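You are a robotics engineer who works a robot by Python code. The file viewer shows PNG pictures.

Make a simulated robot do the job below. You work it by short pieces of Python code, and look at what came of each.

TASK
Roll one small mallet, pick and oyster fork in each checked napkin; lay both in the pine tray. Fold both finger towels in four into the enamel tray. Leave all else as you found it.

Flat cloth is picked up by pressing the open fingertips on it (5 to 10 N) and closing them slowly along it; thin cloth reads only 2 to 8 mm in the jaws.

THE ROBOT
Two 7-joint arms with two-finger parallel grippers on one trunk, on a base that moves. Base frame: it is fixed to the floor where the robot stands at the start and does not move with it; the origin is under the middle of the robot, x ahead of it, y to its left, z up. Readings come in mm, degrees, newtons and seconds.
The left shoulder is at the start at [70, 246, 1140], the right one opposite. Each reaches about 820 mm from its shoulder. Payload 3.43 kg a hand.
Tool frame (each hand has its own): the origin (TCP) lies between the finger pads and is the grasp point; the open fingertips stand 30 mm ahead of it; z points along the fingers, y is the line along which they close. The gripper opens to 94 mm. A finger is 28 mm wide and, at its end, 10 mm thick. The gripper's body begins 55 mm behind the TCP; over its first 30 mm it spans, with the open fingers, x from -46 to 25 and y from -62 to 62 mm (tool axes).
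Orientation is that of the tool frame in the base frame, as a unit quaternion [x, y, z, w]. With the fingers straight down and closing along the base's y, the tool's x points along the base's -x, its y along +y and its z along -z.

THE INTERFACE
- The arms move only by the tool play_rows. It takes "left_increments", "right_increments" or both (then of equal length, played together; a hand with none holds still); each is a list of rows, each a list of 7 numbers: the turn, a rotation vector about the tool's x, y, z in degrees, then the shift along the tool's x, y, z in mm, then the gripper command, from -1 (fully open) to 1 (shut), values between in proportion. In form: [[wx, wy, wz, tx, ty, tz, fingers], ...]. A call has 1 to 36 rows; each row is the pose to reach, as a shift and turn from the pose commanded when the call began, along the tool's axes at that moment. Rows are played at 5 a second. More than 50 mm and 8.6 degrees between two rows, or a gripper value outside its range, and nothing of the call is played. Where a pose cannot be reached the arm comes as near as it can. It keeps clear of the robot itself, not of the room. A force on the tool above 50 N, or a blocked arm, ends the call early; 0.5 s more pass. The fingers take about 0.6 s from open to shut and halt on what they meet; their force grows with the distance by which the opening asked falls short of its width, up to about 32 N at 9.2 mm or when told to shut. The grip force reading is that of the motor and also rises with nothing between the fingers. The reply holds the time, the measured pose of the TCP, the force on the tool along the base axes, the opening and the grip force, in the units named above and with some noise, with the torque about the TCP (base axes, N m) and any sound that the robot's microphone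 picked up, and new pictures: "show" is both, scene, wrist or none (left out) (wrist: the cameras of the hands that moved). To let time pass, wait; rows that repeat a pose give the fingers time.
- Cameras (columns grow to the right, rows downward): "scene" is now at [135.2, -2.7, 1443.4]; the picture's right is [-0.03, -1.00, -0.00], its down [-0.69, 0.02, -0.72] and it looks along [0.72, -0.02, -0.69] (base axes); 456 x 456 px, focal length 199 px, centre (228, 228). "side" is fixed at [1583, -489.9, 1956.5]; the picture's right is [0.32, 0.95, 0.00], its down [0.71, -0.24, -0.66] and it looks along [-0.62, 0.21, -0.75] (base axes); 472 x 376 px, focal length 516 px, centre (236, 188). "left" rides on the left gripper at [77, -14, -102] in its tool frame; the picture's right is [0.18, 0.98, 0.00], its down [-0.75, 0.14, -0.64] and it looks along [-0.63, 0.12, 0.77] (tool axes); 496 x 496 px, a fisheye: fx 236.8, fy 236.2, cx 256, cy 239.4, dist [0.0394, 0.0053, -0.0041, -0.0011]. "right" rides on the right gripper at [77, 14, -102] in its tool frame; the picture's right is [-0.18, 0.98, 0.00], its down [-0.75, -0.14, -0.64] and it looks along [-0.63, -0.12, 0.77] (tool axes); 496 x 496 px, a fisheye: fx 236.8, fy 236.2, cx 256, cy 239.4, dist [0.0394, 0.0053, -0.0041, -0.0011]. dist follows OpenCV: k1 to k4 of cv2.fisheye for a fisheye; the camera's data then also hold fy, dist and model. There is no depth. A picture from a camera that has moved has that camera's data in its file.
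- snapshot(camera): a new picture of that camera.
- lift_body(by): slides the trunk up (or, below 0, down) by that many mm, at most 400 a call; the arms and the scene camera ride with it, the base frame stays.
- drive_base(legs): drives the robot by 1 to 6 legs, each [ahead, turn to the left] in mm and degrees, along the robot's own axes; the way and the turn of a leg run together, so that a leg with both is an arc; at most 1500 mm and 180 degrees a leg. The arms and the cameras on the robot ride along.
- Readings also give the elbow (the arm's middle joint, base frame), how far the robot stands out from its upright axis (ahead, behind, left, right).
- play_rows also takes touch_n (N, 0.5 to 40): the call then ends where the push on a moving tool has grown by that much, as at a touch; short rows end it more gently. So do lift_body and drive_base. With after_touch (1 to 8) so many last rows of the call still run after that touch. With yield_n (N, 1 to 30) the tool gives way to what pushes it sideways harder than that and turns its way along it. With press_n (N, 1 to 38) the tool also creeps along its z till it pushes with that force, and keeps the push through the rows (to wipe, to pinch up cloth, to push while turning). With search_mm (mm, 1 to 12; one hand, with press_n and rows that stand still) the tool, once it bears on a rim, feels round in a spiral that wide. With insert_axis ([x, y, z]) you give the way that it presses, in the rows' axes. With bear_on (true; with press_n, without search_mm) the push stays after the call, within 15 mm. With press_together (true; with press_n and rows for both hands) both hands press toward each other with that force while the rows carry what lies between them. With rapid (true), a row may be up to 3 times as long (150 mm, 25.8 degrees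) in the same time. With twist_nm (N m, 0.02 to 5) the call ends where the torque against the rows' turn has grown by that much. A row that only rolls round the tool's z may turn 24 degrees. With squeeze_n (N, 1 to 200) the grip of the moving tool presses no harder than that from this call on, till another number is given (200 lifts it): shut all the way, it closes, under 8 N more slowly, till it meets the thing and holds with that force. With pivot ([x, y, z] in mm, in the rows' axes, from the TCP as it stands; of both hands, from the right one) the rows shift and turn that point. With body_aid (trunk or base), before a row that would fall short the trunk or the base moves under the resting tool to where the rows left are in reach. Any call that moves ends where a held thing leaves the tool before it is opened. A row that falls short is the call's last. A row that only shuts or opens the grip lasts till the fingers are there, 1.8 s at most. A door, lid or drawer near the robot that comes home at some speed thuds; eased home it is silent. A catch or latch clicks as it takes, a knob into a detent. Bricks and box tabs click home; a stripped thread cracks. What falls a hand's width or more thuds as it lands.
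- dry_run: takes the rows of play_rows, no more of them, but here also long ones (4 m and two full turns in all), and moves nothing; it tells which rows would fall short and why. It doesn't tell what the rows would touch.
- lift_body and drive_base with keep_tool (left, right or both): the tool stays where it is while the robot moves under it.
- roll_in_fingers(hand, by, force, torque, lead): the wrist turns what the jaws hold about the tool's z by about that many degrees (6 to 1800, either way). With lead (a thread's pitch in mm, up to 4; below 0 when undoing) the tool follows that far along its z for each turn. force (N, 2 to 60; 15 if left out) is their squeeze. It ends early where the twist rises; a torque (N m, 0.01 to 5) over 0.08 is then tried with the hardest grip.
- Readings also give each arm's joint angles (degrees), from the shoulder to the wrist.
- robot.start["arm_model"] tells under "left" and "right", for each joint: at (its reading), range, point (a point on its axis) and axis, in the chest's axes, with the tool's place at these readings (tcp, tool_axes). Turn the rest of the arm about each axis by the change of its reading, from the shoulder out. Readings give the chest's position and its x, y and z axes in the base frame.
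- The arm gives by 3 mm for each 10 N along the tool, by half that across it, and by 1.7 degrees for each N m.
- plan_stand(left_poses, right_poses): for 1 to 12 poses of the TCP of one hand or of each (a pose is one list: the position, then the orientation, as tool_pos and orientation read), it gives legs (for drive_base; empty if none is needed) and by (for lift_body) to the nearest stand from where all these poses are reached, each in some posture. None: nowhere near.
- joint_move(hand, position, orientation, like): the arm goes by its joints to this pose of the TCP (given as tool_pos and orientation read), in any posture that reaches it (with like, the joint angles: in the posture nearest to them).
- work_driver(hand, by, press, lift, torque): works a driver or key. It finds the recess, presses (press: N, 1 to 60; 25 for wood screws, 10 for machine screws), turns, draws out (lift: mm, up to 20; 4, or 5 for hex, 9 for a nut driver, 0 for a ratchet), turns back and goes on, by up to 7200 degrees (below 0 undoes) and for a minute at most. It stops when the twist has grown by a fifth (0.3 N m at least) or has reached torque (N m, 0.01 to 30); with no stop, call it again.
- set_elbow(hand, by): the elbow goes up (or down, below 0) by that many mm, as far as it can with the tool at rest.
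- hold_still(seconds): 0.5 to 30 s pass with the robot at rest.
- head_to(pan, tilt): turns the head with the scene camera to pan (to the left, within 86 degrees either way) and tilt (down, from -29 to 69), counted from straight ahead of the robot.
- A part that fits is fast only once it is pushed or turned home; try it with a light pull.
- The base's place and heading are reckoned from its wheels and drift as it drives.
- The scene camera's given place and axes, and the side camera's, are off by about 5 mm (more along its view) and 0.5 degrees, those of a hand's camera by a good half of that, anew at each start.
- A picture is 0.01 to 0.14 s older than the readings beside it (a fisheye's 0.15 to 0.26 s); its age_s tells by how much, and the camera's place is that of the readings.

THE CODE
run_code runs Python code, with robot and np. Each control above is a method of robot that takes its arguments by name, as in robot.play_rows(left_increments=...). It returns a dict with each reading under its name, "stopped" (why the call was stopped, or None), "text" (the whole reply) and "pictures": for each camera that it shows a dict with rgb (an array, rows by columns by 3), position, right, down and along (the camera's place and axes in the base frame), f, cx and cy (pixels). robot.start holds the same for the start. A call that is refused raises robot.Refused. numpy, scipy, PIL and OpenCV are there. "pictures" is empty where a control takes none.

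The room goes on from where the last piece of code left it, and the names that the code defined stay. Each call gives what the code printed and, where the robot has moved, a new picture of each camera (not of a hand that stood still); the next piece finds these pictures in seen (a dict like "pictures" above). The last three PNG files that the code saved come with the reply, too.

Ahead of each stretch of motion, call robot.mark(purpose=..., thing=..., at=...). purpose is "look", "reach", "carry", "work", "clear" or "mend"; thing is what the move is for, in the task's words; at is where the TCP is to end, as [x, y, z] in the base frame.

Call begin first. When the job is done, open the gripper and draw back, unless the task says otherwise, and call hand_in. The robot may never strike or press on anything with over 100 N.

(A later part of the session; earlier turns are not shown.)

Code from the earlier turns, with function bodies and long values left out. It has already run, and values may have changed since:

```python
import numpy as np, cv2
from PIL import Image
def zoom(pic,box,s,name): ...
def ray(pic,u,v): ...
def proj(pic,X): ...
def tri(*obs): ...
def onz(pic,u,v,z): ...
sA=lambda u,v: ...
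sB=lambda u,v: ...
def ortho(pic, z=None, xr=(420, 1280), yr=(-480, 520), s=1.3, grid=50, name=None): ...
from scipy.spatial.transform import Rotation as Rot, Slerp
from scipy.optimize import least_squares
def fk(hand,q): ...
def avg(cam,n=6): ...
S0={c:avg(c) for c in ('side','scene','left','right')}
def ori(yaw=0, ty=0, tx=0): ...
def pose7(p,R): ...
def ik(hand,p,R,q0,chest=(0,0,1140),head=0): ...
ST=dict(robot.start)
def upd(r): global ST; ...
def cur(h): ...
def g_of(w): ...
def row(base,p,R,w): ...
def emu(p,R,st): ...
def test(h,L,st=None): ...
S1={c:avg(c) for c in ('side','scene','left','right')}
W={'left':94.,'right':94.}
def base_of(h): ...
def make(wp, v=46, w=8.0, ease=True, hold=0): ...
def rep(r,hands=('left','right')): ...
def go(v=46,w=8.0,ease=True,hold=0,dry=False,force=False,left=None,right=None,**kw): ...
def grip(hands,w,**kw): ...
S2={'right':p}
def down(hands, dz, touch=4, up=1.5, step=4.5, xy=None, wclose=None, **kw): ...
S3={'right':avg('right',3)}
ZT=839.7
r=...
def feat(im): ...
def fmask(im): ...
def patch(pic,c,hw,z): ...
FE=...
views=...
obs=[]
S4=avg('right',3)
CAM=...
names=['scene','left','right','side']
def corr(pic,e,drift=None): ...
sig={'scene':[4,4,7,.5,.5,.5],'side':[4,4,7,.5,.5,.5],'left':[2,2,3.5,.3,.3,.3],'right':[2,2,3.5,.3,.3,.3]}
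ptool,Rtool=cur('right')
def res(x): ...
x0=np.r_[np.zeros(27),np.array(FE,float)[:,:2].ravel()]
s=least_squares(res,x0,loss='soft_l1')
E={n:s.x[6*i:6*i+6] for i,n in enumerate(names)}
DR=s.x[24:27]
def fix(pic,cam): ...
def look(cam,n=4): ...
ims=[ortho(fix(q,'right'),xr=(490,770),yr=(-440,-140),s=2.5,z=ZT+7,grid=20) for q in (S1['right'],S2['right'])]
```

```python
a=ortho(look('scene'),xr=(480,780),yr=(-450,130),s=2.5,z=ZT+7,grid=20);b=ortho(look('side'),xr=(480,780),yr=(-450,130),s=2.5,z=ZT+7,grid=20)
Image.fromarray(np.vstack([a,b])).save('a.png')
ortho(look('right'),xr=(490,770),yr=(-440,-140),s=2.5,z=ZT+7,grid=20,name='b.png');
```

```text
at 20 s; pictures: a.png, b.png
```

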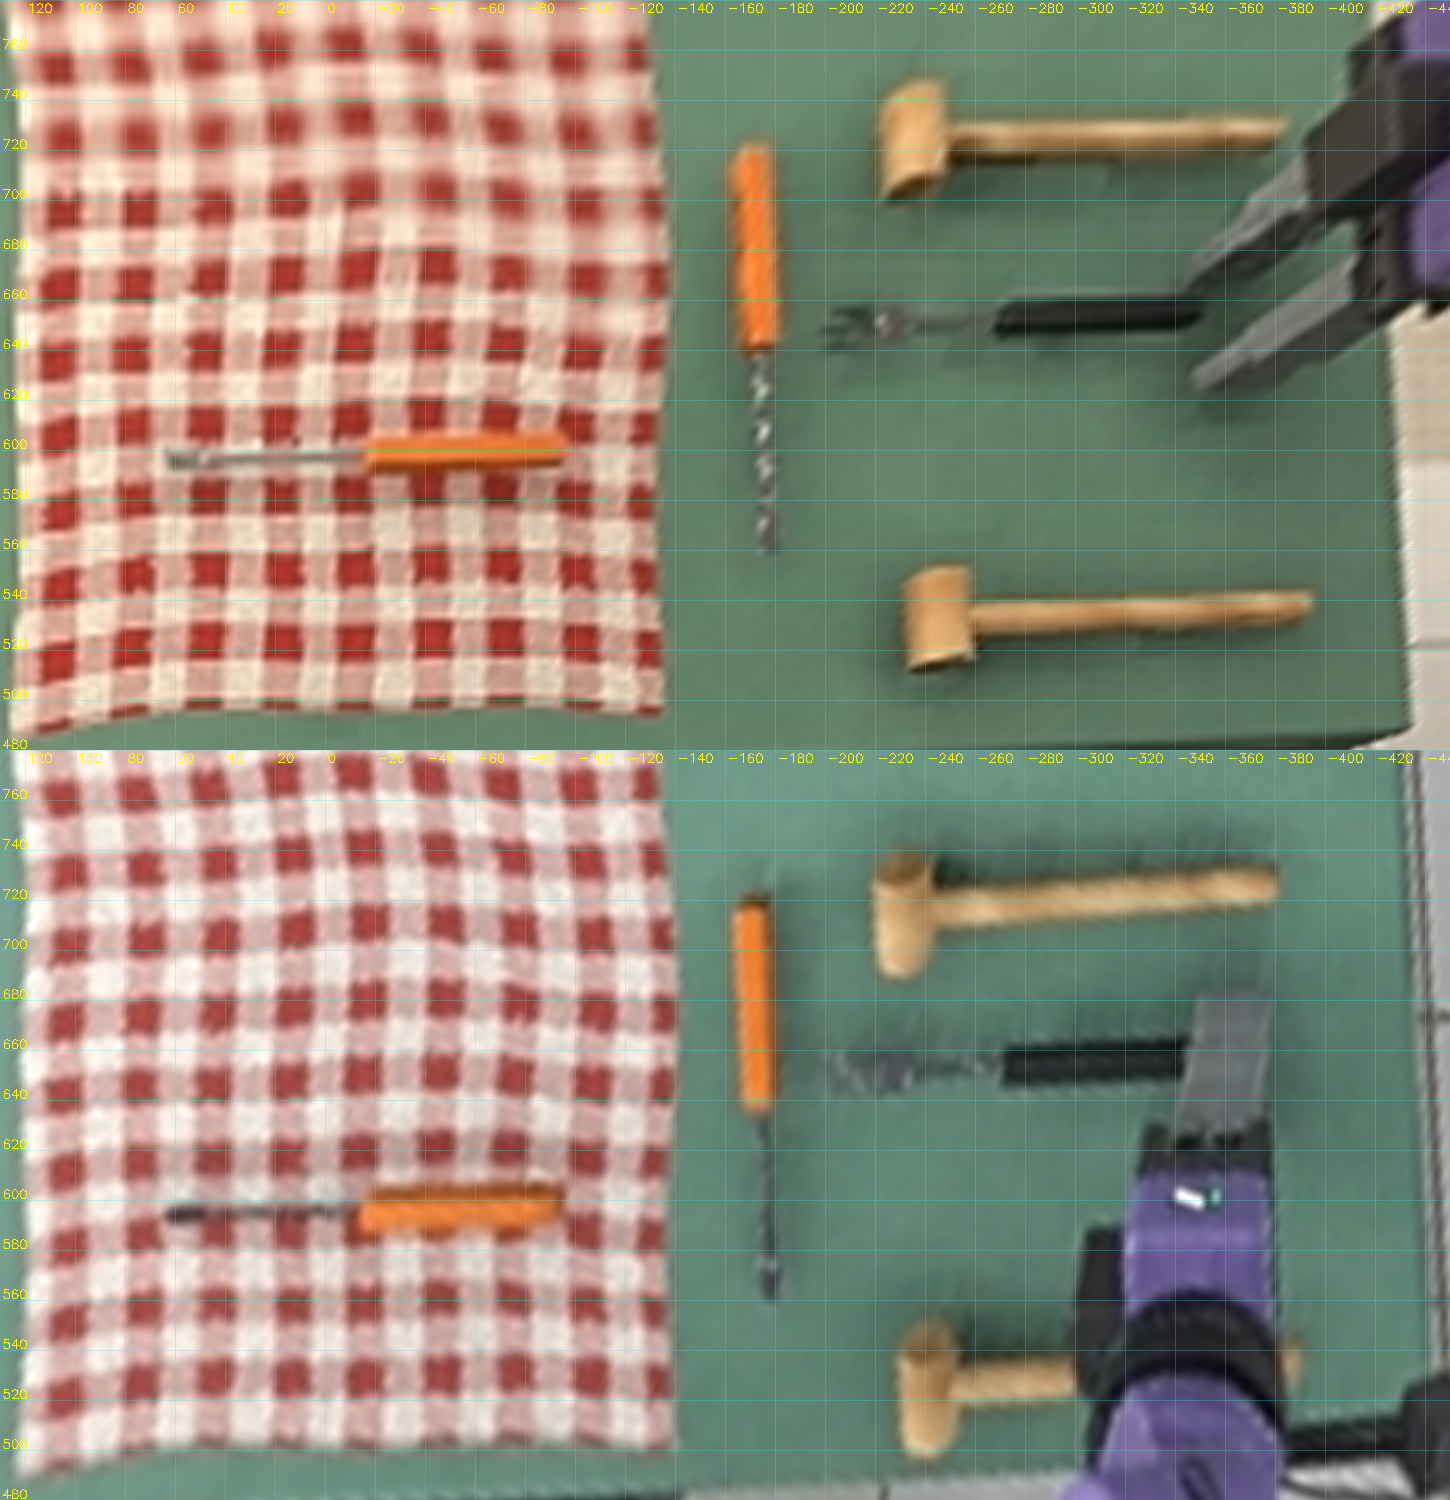

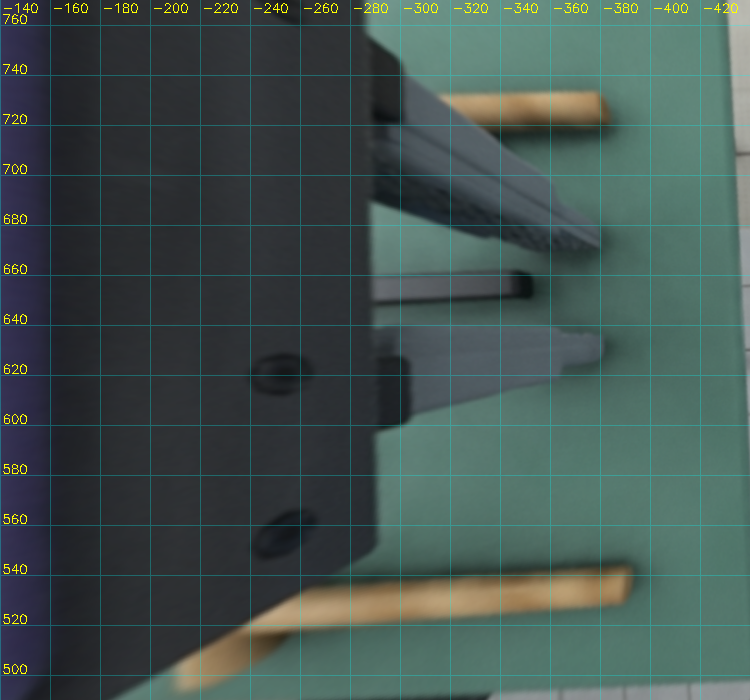

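```python
robot.mark(purpose='reach',thing='oyster fork',at=[653.5,-297,871])
go(right=[((654.3,-335,874),ori(92)),((653.5,-297,871),ori(92))],v=35)
def shut(h,sq=18,n=3,**kw):
    hs=[h] if isinstance(h,str) else h
    r=upd(robot.play_rows(**{k+'_increments':[[0,0,0,0,0,0,1]]*n for k in hs},squeeze_n=sq,**kw))
    for k in hs: W[k]=0
    rep(r,hs);return r
r=shut('right',n=1)
```

```text
t 20.9 stopped None
  right [ 653.8 -296.5  871.8] z [ 0. -0. -1.] y [-1.   -0.04 -0.  ] F [-0.1, -0.5, -0.2] w 34.2 gf 0.0 q [ 139.   17.  -19.  104.    9.  -37. -105.]
  > right joints allow a turn about the tool's z of: [310.0, -120.0]
t 22.7 stopped None
  right [ 654.1 -296.7  871.1] z [ 0.  0. -1.] y [-1.   -0.04 -0.  ] F [0.1, 0.3, 0.7] w 11.2 gf 15.2 q [ 139.   17.  -19.  104.    9.  -37. -105.]
  > right joints allow a turn about the tool's z of: [310.0, -120.0]
at 23 s; pictures: scene, right, side
```

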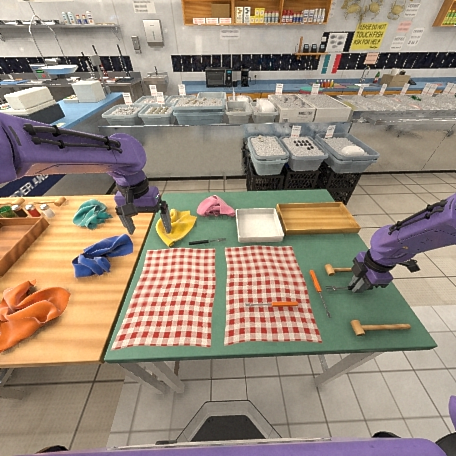

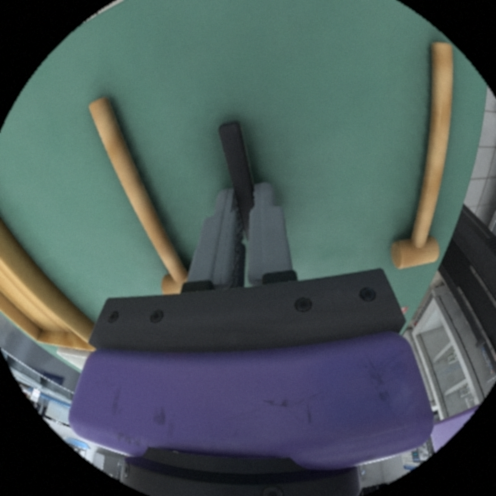

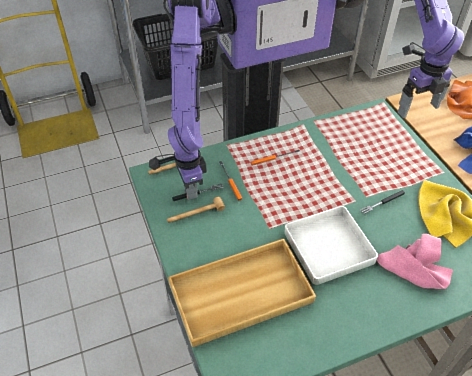

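```python
robot.mark(purpose='carry',thing='oyster fork',at=[624.5,-39,873])
go(right=[((653,-292,905),None),((640,-170,925),ori(92)),((624.5,-47,905),ori(92)),((624.5,-39,873),ori(92))],v=42)
grip('right',18)
robot.mark(purpose='reach',thing='small mallet',at=[533,-285,872.5])
go(right=[((624,-43,905),None,19),((580,-170,930),None,36),((534,-279,915),ori(92.3),38),((533,-285,872.5),ori(92.3),36)],v=42)
```

```text
t 25.4 stopped None
  right [625.6 -38.7 873.3] z [-0. -0. -1.] y [-1.   -0.03  0.  ] F [0.1, 0.2, 0.1] w 11.2 gf 15.9 q [144. -13.   6. 116.  23. -31. -81.]
  > right joints allow a turn about the tool's z of: [10.0, -170.0]
t 26.0 stopped None
  right [625.8 -39.2 872.9] z [-0. -0. -1.] y [-1.   -0.03  0.  ] F [-0.1, -0.1, 0.3] w 18.2 gf 0.1 q [143. -13.   6. 116.  23. -31. -81.]
  > right joints allow a turn about the tool's z of: [10.0, -170.0]
t 28.5 stopped None
  right [ 532.5 -284.9  872. ] z [ 0.01  0.   -1.  ] y [-1.   -0.04 -0.01] F [-0.1, 0.1, 0.6] w 37.3 gf 0.0 q [ 153.   18.  -28.  130.    2.  -21. -114.]
  > right joints allow a turn about the tool's z of: [330.0, -110.0]
at 29 s; pictures: scene, right, side
```

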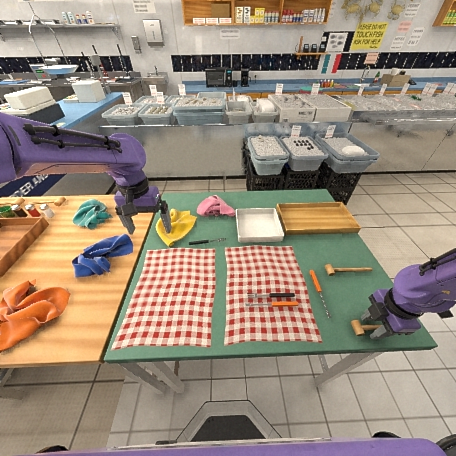

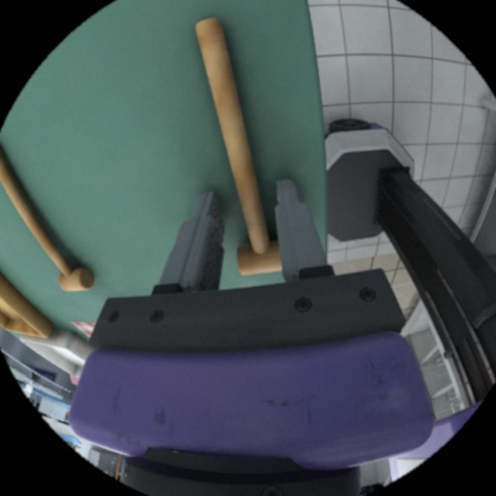

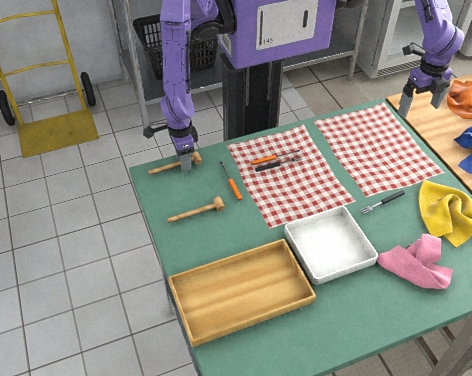

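```python
shut('right',sq=22,n=1)
def both(xr,yr,s=2.5,z=None,grid=20,name='a.png',h=False):
    a=ortho(look('scene'),xr=xr,yr=yr,s=s,z=z,grid=grid);b=ortho(look('side'),xr=xr,yr=yr,s=s,z=z,grid=grid)
    Image.fromarray(np.hstack([a,b]) if h else np.vstack([a,b])).save(name)
both((540,690),(-150,150),s=3,z=ZT+7)
```

```text
t 29.7 stopped None
  right [ 533.1 -285.   871.8] z [ 0.  0. -1.] y [-1.   -0.04 -0.  ] F [0.1, 0.0, 0.1] w 10.9 gf 20.0 q [ 153.   18.  -28.  130.    2.  -21. -114.]
  > right joints allow a turn about the tool's z of: [330.0, -110.0]
at 30 s; pictures: scene, right, side, a.png
```

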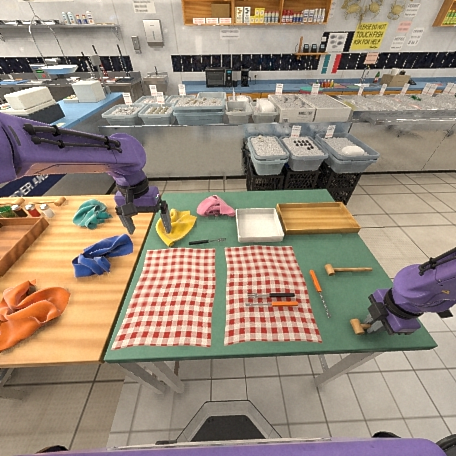

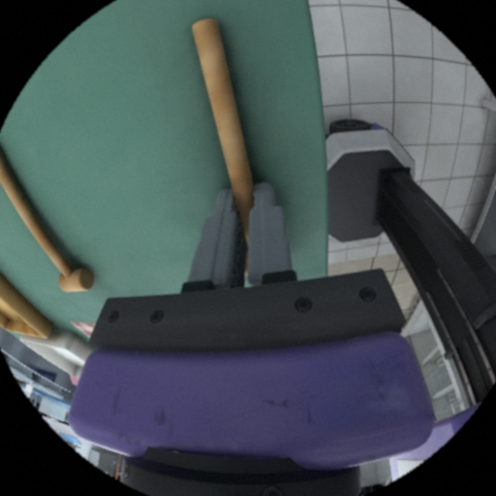

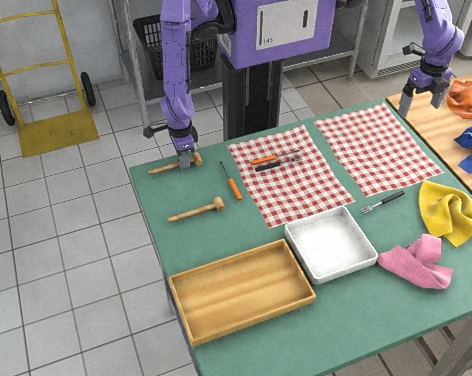

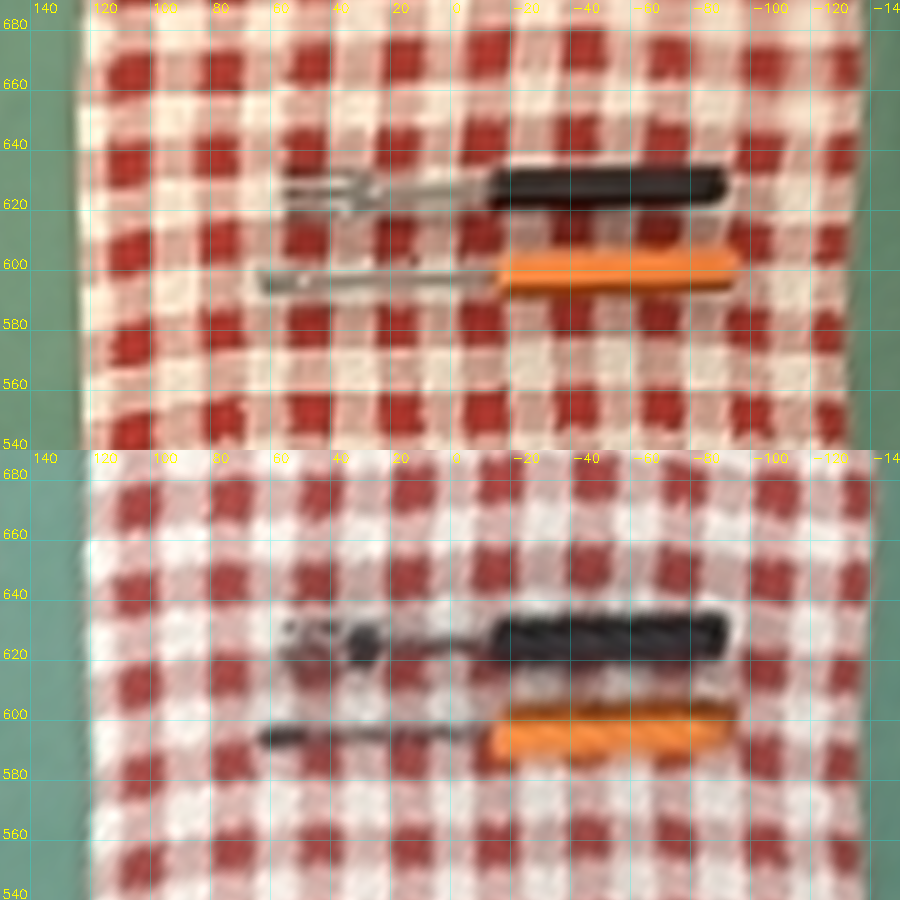

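```python
robot.mark(purpose='carry',thing='small mallet',at=[609.5,30,878])
go(right=[((534,-280,905),None),((575,-130,932),ori(92)),((609,23,912),ori(91.8)),((609.5,30,878.5),ori(91.8))],v=42,hold=1)
grip('right',20)
robot.mark(purpose='clear',thing='small mallet',at=[590,-40,945])
go(right=[((609,28,908),None,22),((590,-40,945),None,45)],v=42)
both((470,850),(-150,150),s=2.5,z=ZT+5,h=True)
```

```text
t 32.5 stopped None
  right [608.9  30.7 879.1] z [ 0. -0. -1.] y [-1.   -0.03  0.  ] F [-0.2, -0.2, 0.2] w 10.7 gf 19.4 q [144. -13.  18. 114.   7. -32. -57.]
  > right joints allow a turn about the tool's z of: [10.0, -180.0]
t 33.0 stopped None
  right [609.   30.  879.1] z [ 0. -0. -1.] y [-1.   -0.03  0.  ] F [0.1, -0.1, 0.1] w 19.7 gf 0.1 q [144. -13.  18. 114.   7. -32. -57.]
  > right joints allow a turn about the tool's z of: [10.0, -180.0]
t 34.5 stopped None
  right [589.7 -39.4 944.6] z [-0.  0. -1.] y [-1.   -0.03  0.  ] F [-0.3, 0.5, -0.3] w 45.3 gf 0.1 q [158.  -2.  14. 126.   4. -39. -61.]
  > right joints allow a turn about the tool's z of: [70.0, -180.0]
at 35 s; pictures: scene, right, side, a.png
```

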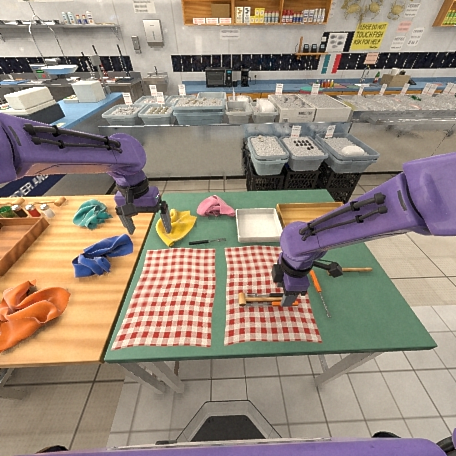

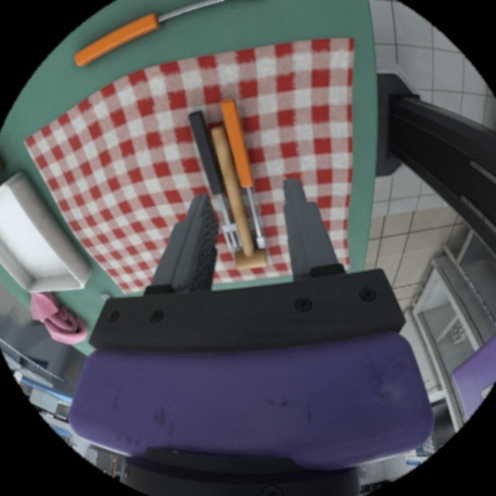

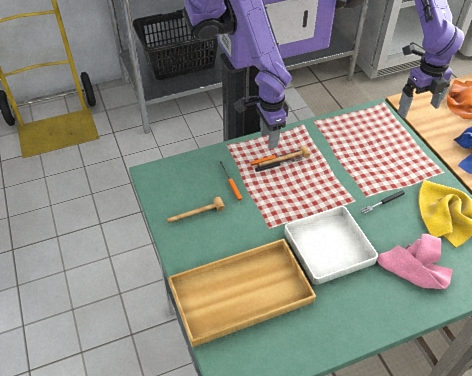

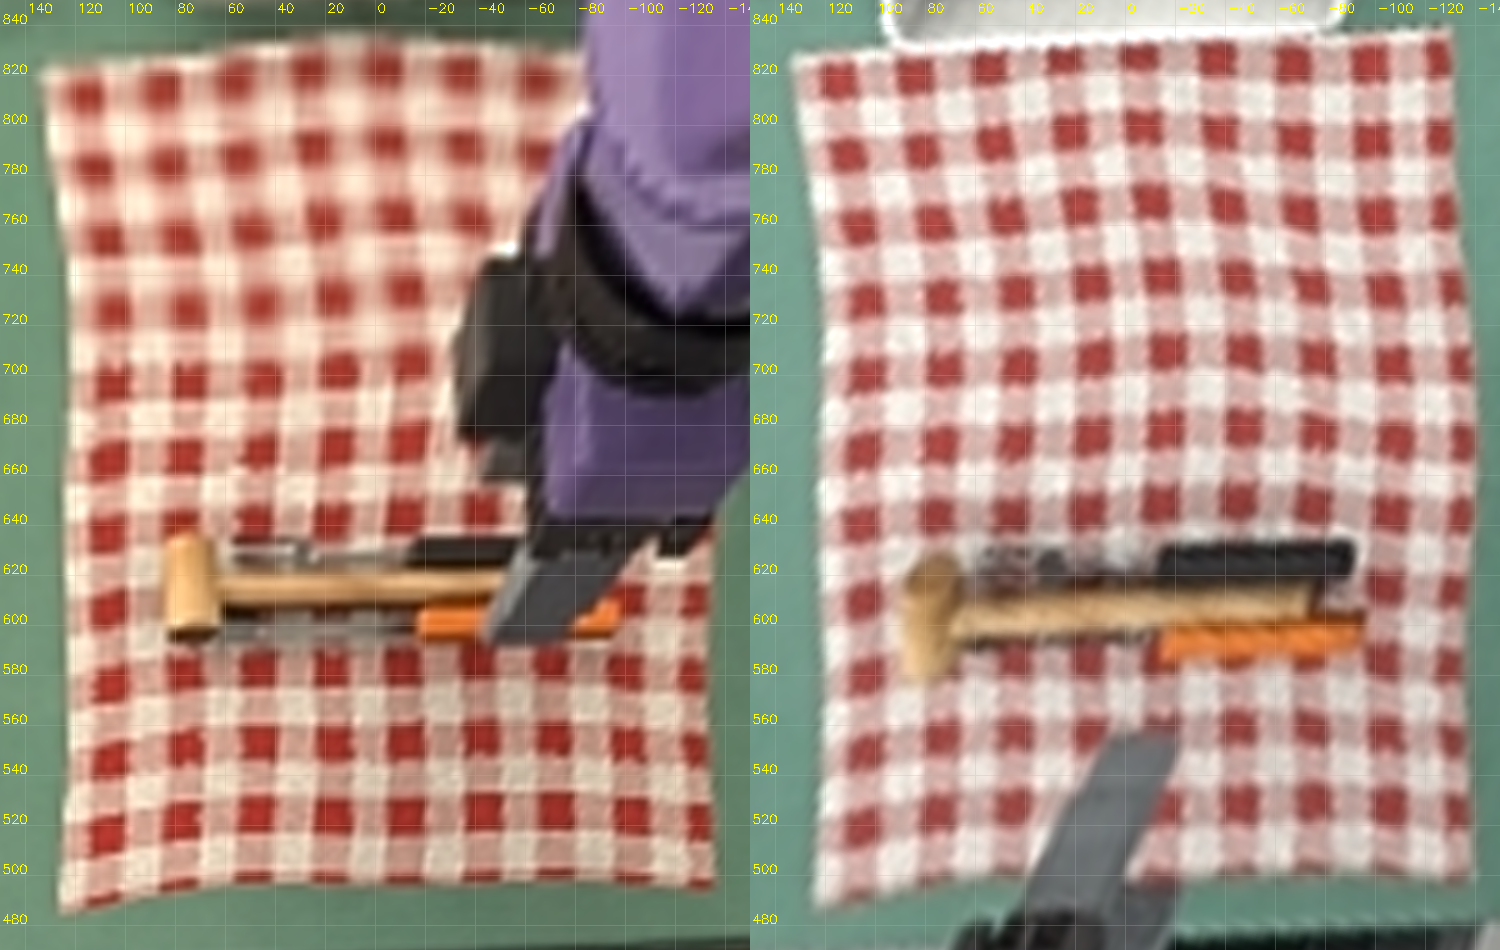

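```python
robot.mark(purpose='reach',thing='checked napkin, near edge',at=[520,-90,875])
go(left=[((600,170,985),ori(-55),60),((520,84,915),ori(-86),36),((516,80,875),ori(-86),34)],
   right=[((560,-65,935),ori(92),40),((522,-88,908),ori(92),35),((520,-90,875),ori(92),34)],v=44)
a=ortho(look('left'),xr=(460,660),yr=(0,200),s=4,z=ZT+1,grid=20);b=ortho(look('right'),xr=(460,660),yr=(-200,0),s=4,z=ZT+1,grid=20)
Image.fromarray(np.hstack([a,b])).save('a.png')
```

```text
t 38.4 stopped None
  left [515.4  80.3 875.3] z [ 0.  0. -1.] y [1.   0.07 0.  ] F [-2.8, 0.5, 0.1] w 35.8 gf 0.1 q [129.  -7.  51. 112. -44. -49.  13.]
  right [520.3 -90.3 874.5] z [ 0.01 -0.01 -1.  ] y [-1.   -0.03 -0.01] F [-0.2, -0.1, 0.2] w 35.4 gf 0.0 q [153.  -1.   6. 140.  -7. -14. -69.]
  > left joints allow a turn about the tool's z of: [210.0, -50.0]
  > right joints allow a turn about the tool's z of: [120.0, -170.0]
at 38 s; pictures: scene, right, left, side, a.png
```

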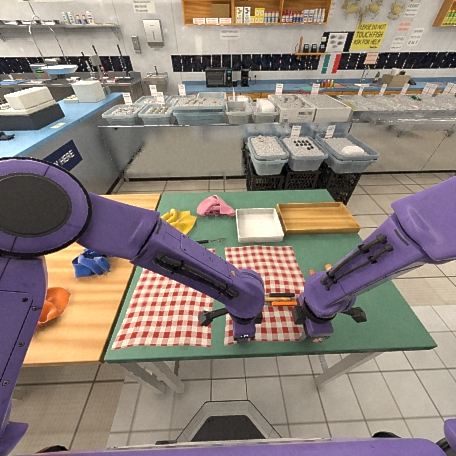

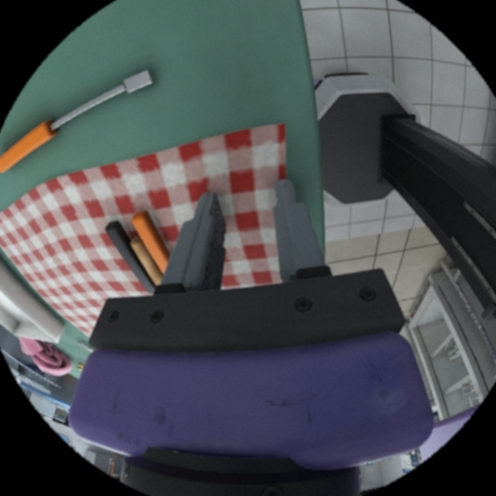

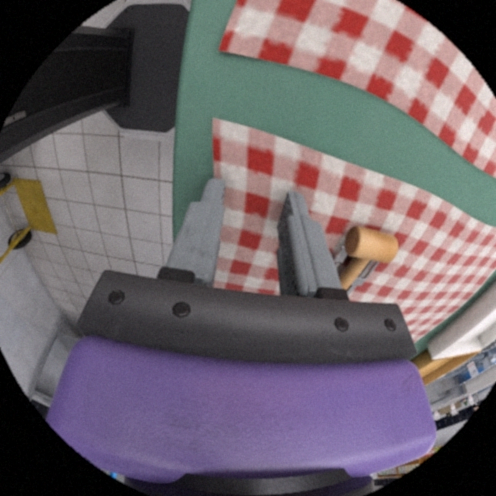

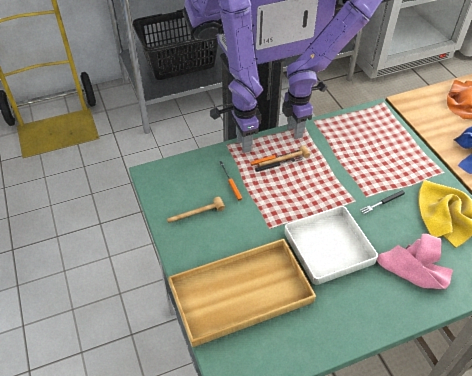

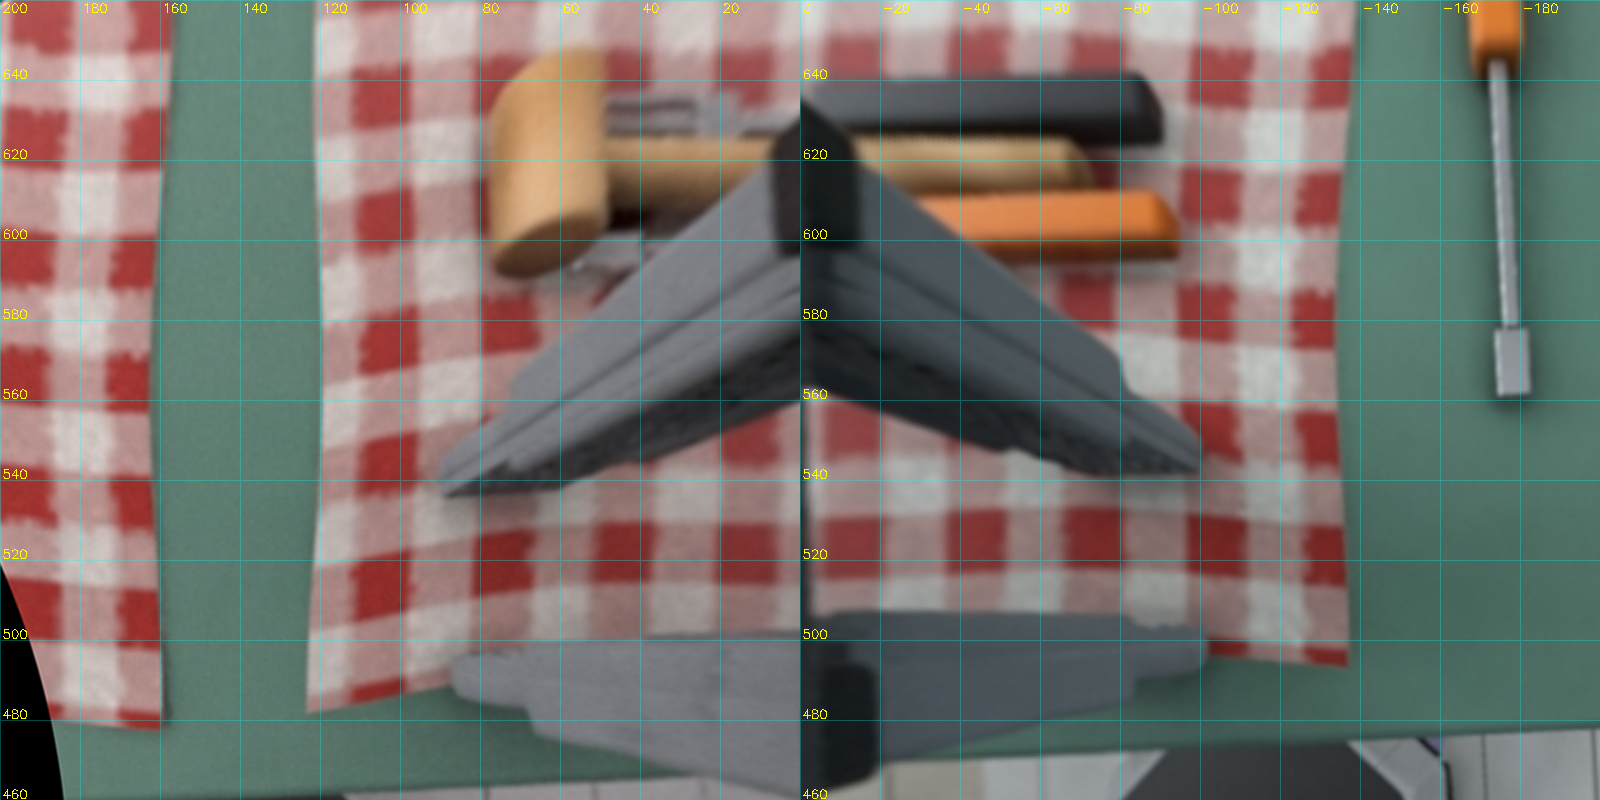

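```python
def pinch(shift,press=7,step=4.,pre=3,sq=25,post=2):
    # shift: {hand: base-frame xy shift of the TCP while closing}
    a={};n=int(np.ceil(max(W[h] for h in shift)/step))
    for h,sv in shift.items():
        p0,R=cur(h);d=R.T@np.r_[sv,0.];w0=W[h]
        rows=[[0,0,0,0,0,0,g_of(w0)]]*pre
        for i in range(1,n+1): rows.append([0,0,0,*[float(x) for x in d*i/n],g_of(w0*(1-i/n))])
        a[h+'_increments']=rows+[rows[-1]]*post
    r=upd(robot.play_rows(**a,press_n=press,squeeze_n=sq))
    for h in shift: W[h]=0
    rep(r,list(shift));return r
robot.mark(purpose='work',thing='checked napkin: pinch the near edge',at=[535,-90,870])
r=pinch({'left':(15,1),'right':(15,0.5)})
```

```text
t 41.4 stopped None
  left [529.   80.8 870.9] z [ 0. -0. -1.] y [ 1.    0.07 -0.  ] F [-4.2, 0.9, 6.7] w 1.9 gf 32.3 q [127.  -6.  50. 110. -44. -49.  11.]
  right [534.1 -89.9 870.9] z [ 0. -0. -1.] y [-1.   -0.04 -0.  ] F [-1.5, 0.3, 5.9] w 1.9 gf 32.1 q [151.  -1.   6. 137.  -7. -16. -69.]
  > left joints allow a turn about the tool's z of: [210.0, -50.0]
  > right joints allow a turn about the tool's z of: [120.0, -170.0]
at 41 s; pictures: scene, right, left, side
```

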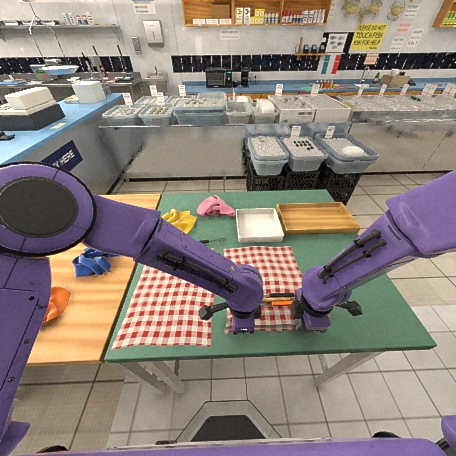

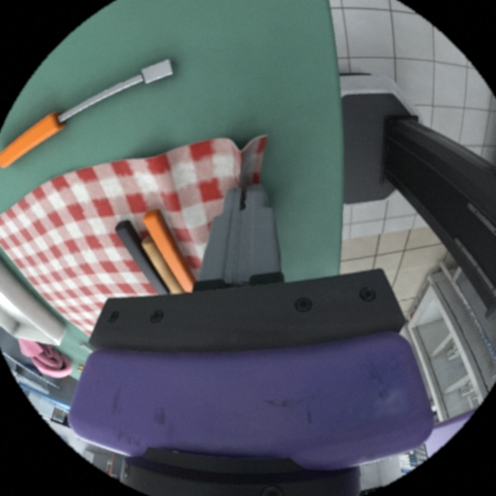

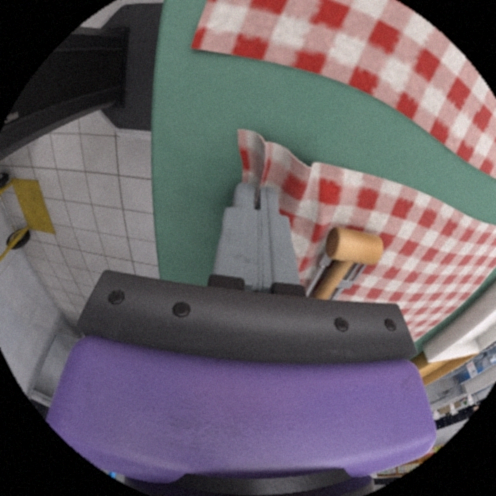

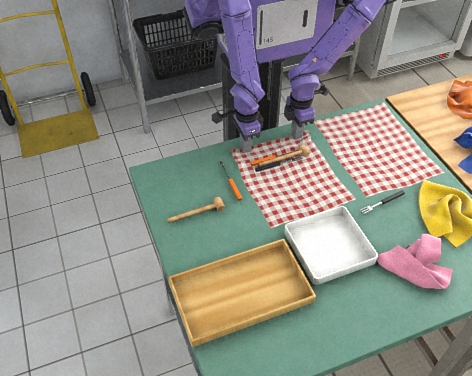

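```python
def zz(cams=('left','right'),box=(110,70,400,320),s=2.8,name='a.png'):
    ims=[]
    for c in cams:
        im=avg(c,3)['rgb'];x0,y0,x1,y1=box
        ims.append(cv2.resize(np.ascontiguousarray(im[y0:y1,x0:x1]),None,fx=s,fy=s,interpolation=cv2.INTER_CUBIC))
    Image.fromarray(np.hstack(ims)).save(name)
zz();zoom(avg('side'),(210,100,370,240),6,'b.png')
```

```text
at 42 s; pictures: a.png, b.png
```

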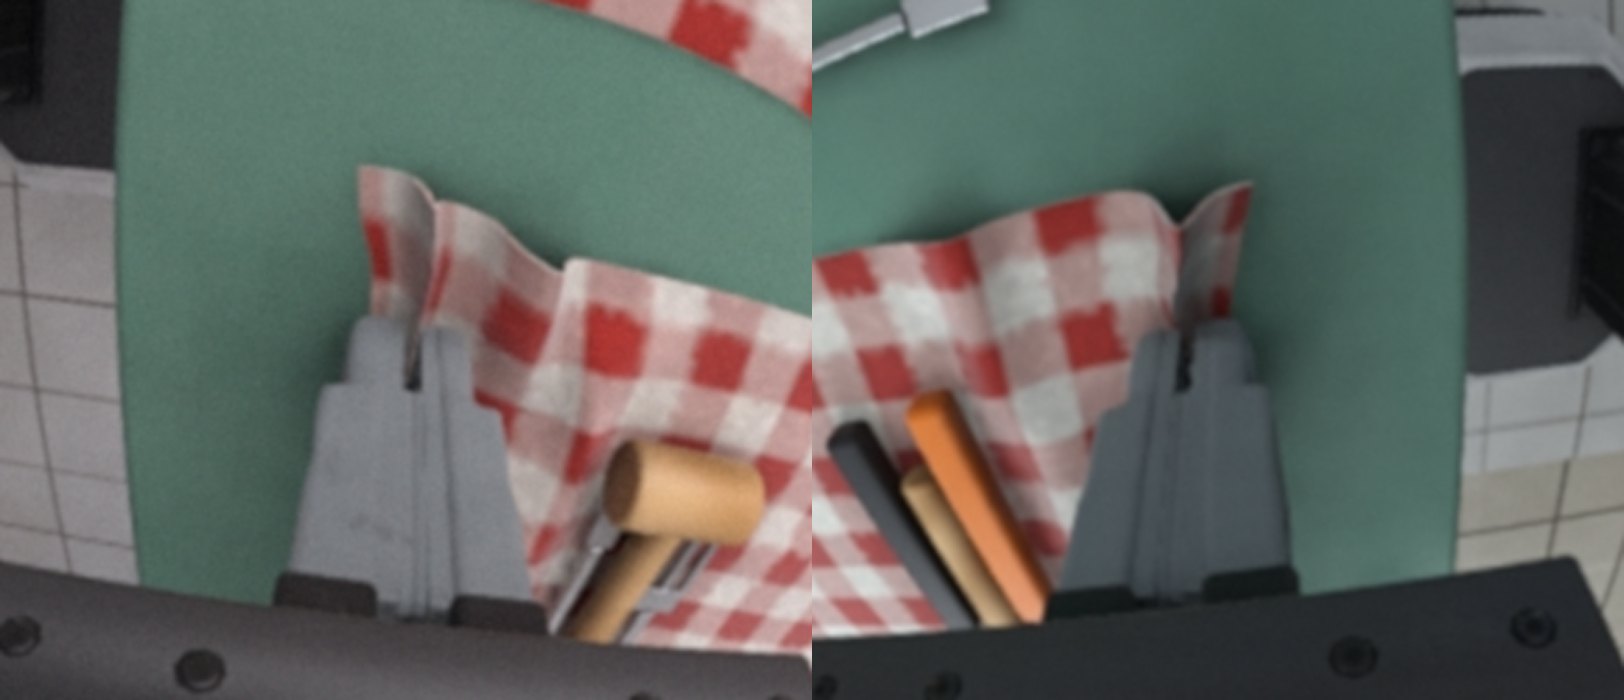

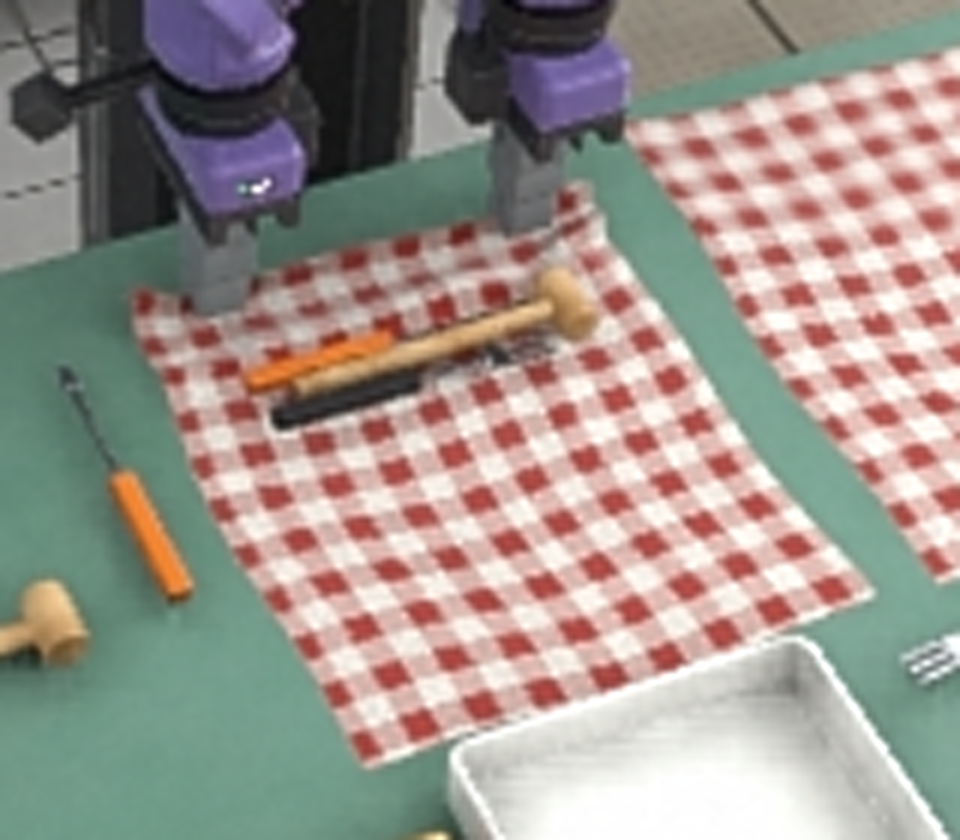

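```python
def tip(x,y,h,R,w=None): return (np.array([x,y,ZT+h])-30*R[:,2],R,w)
arc=[(3,18,-3),(20,46,-12),(55,61,-24),(92,48,-36),(108,27,-44)]
L=[tip(530+dx,80.8+dx*.03,h,ori(-87,t)) for dx,h,t in arc]
Rr=[tip(535+dx,-90+dx*.03,h-(4 if dx>100 else 0),ori(92,t)) for dx,h,t in arc]
robot.mark(purpose='work',thing='checked napkin: roll the near edge over the tools',at=[float(v) for v in Rr[-1][0]])
go(left=L,right=Rr,v=28,w=6)
zz(box=(90,40,420,320),s=2.4);zoom(avg('side'),(210,100,370,240),6,'b.png')
```

```text
t 44.5 stopped None
  left [659.2  84.1 886.2] z [-0.69  0.   -0.72] y [ 0.72  0.05 -0.69] F [-1.5, -3.6, 2.3] w 1.9 gf 31.7 q [  82.  -22.   62.   14.   19. -150.   10.]
  right [664.8 -87.4 881.7] z [-0.69  0.   -0.73] y [-0.72 -0.03  0.69] F [-0.5, 0.6, 0.2] w 1.9 gf 31.5 q [ 114.    5.   10.   69.   28. -108.  -48.]
  > left joints allow a turn about the tool's z of: [0.0, 0.0]
  > right joints allow a turn about the tool's z of: [230.0, -190.0]
at 45 s; pictures: scene, right, left, side, a.png, b.png
```

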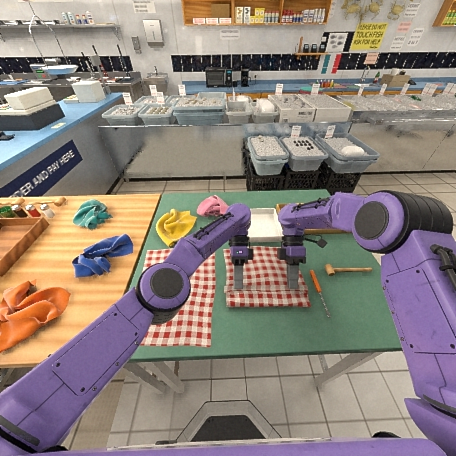

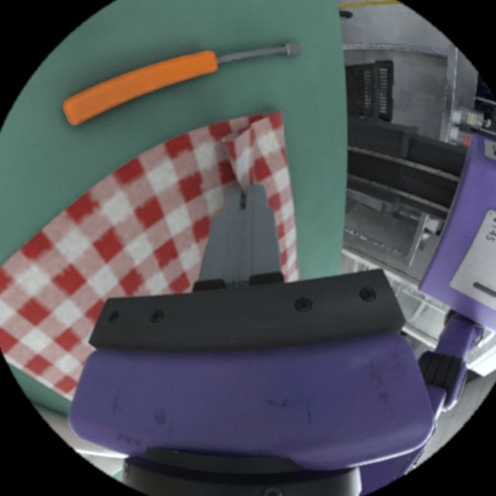

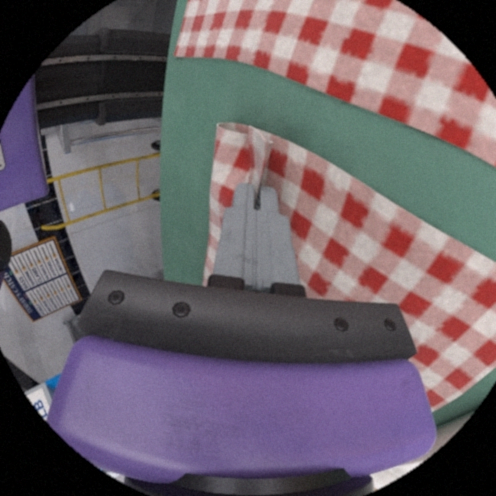

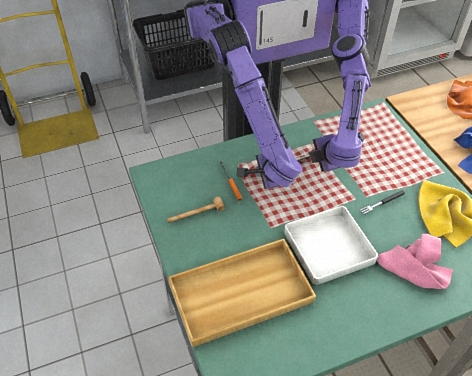

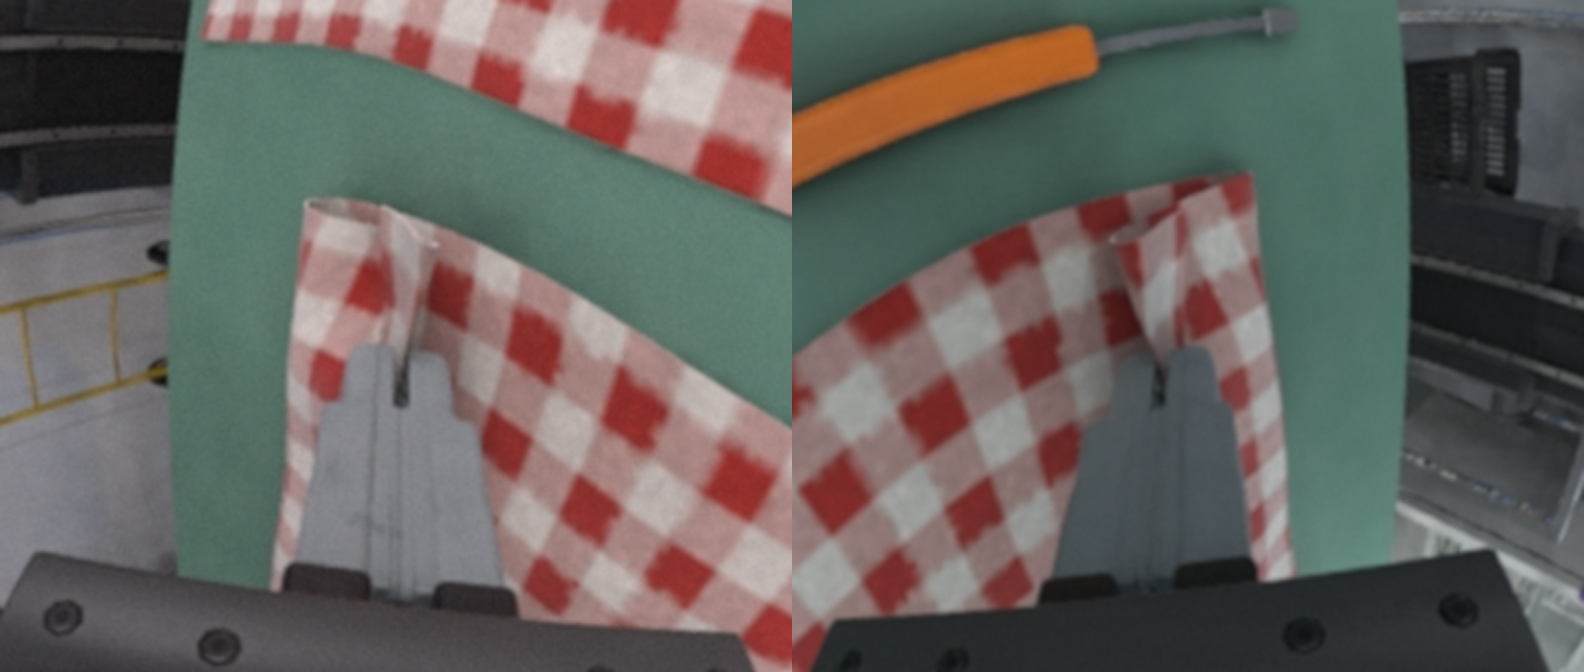

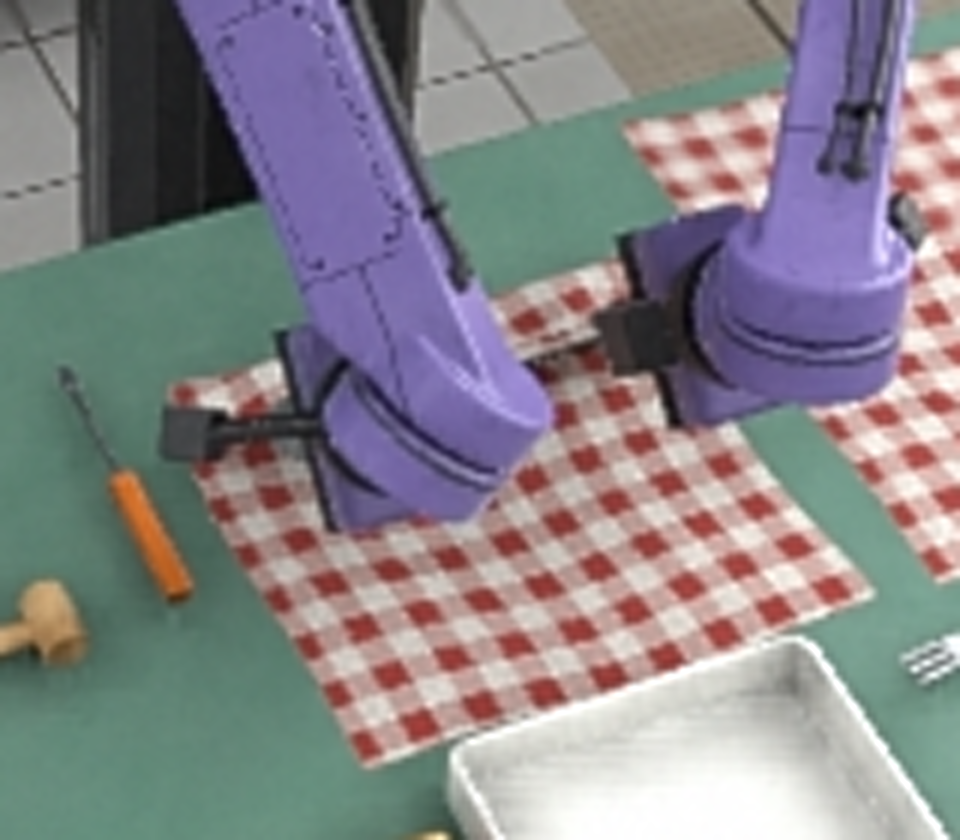

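```python
sc=look('scene');zoom(sc,(205,235,335,330),9,'a.png');ortho(sc,xr=(540,740),yr=(-160,160),s=4,z=ZT+10,grid=20,name='b.png');print(ST['chest position'])
```

```text
[181.7, 110.4, 1141.1]
at 45 s; pictures: a.png, b.png
```

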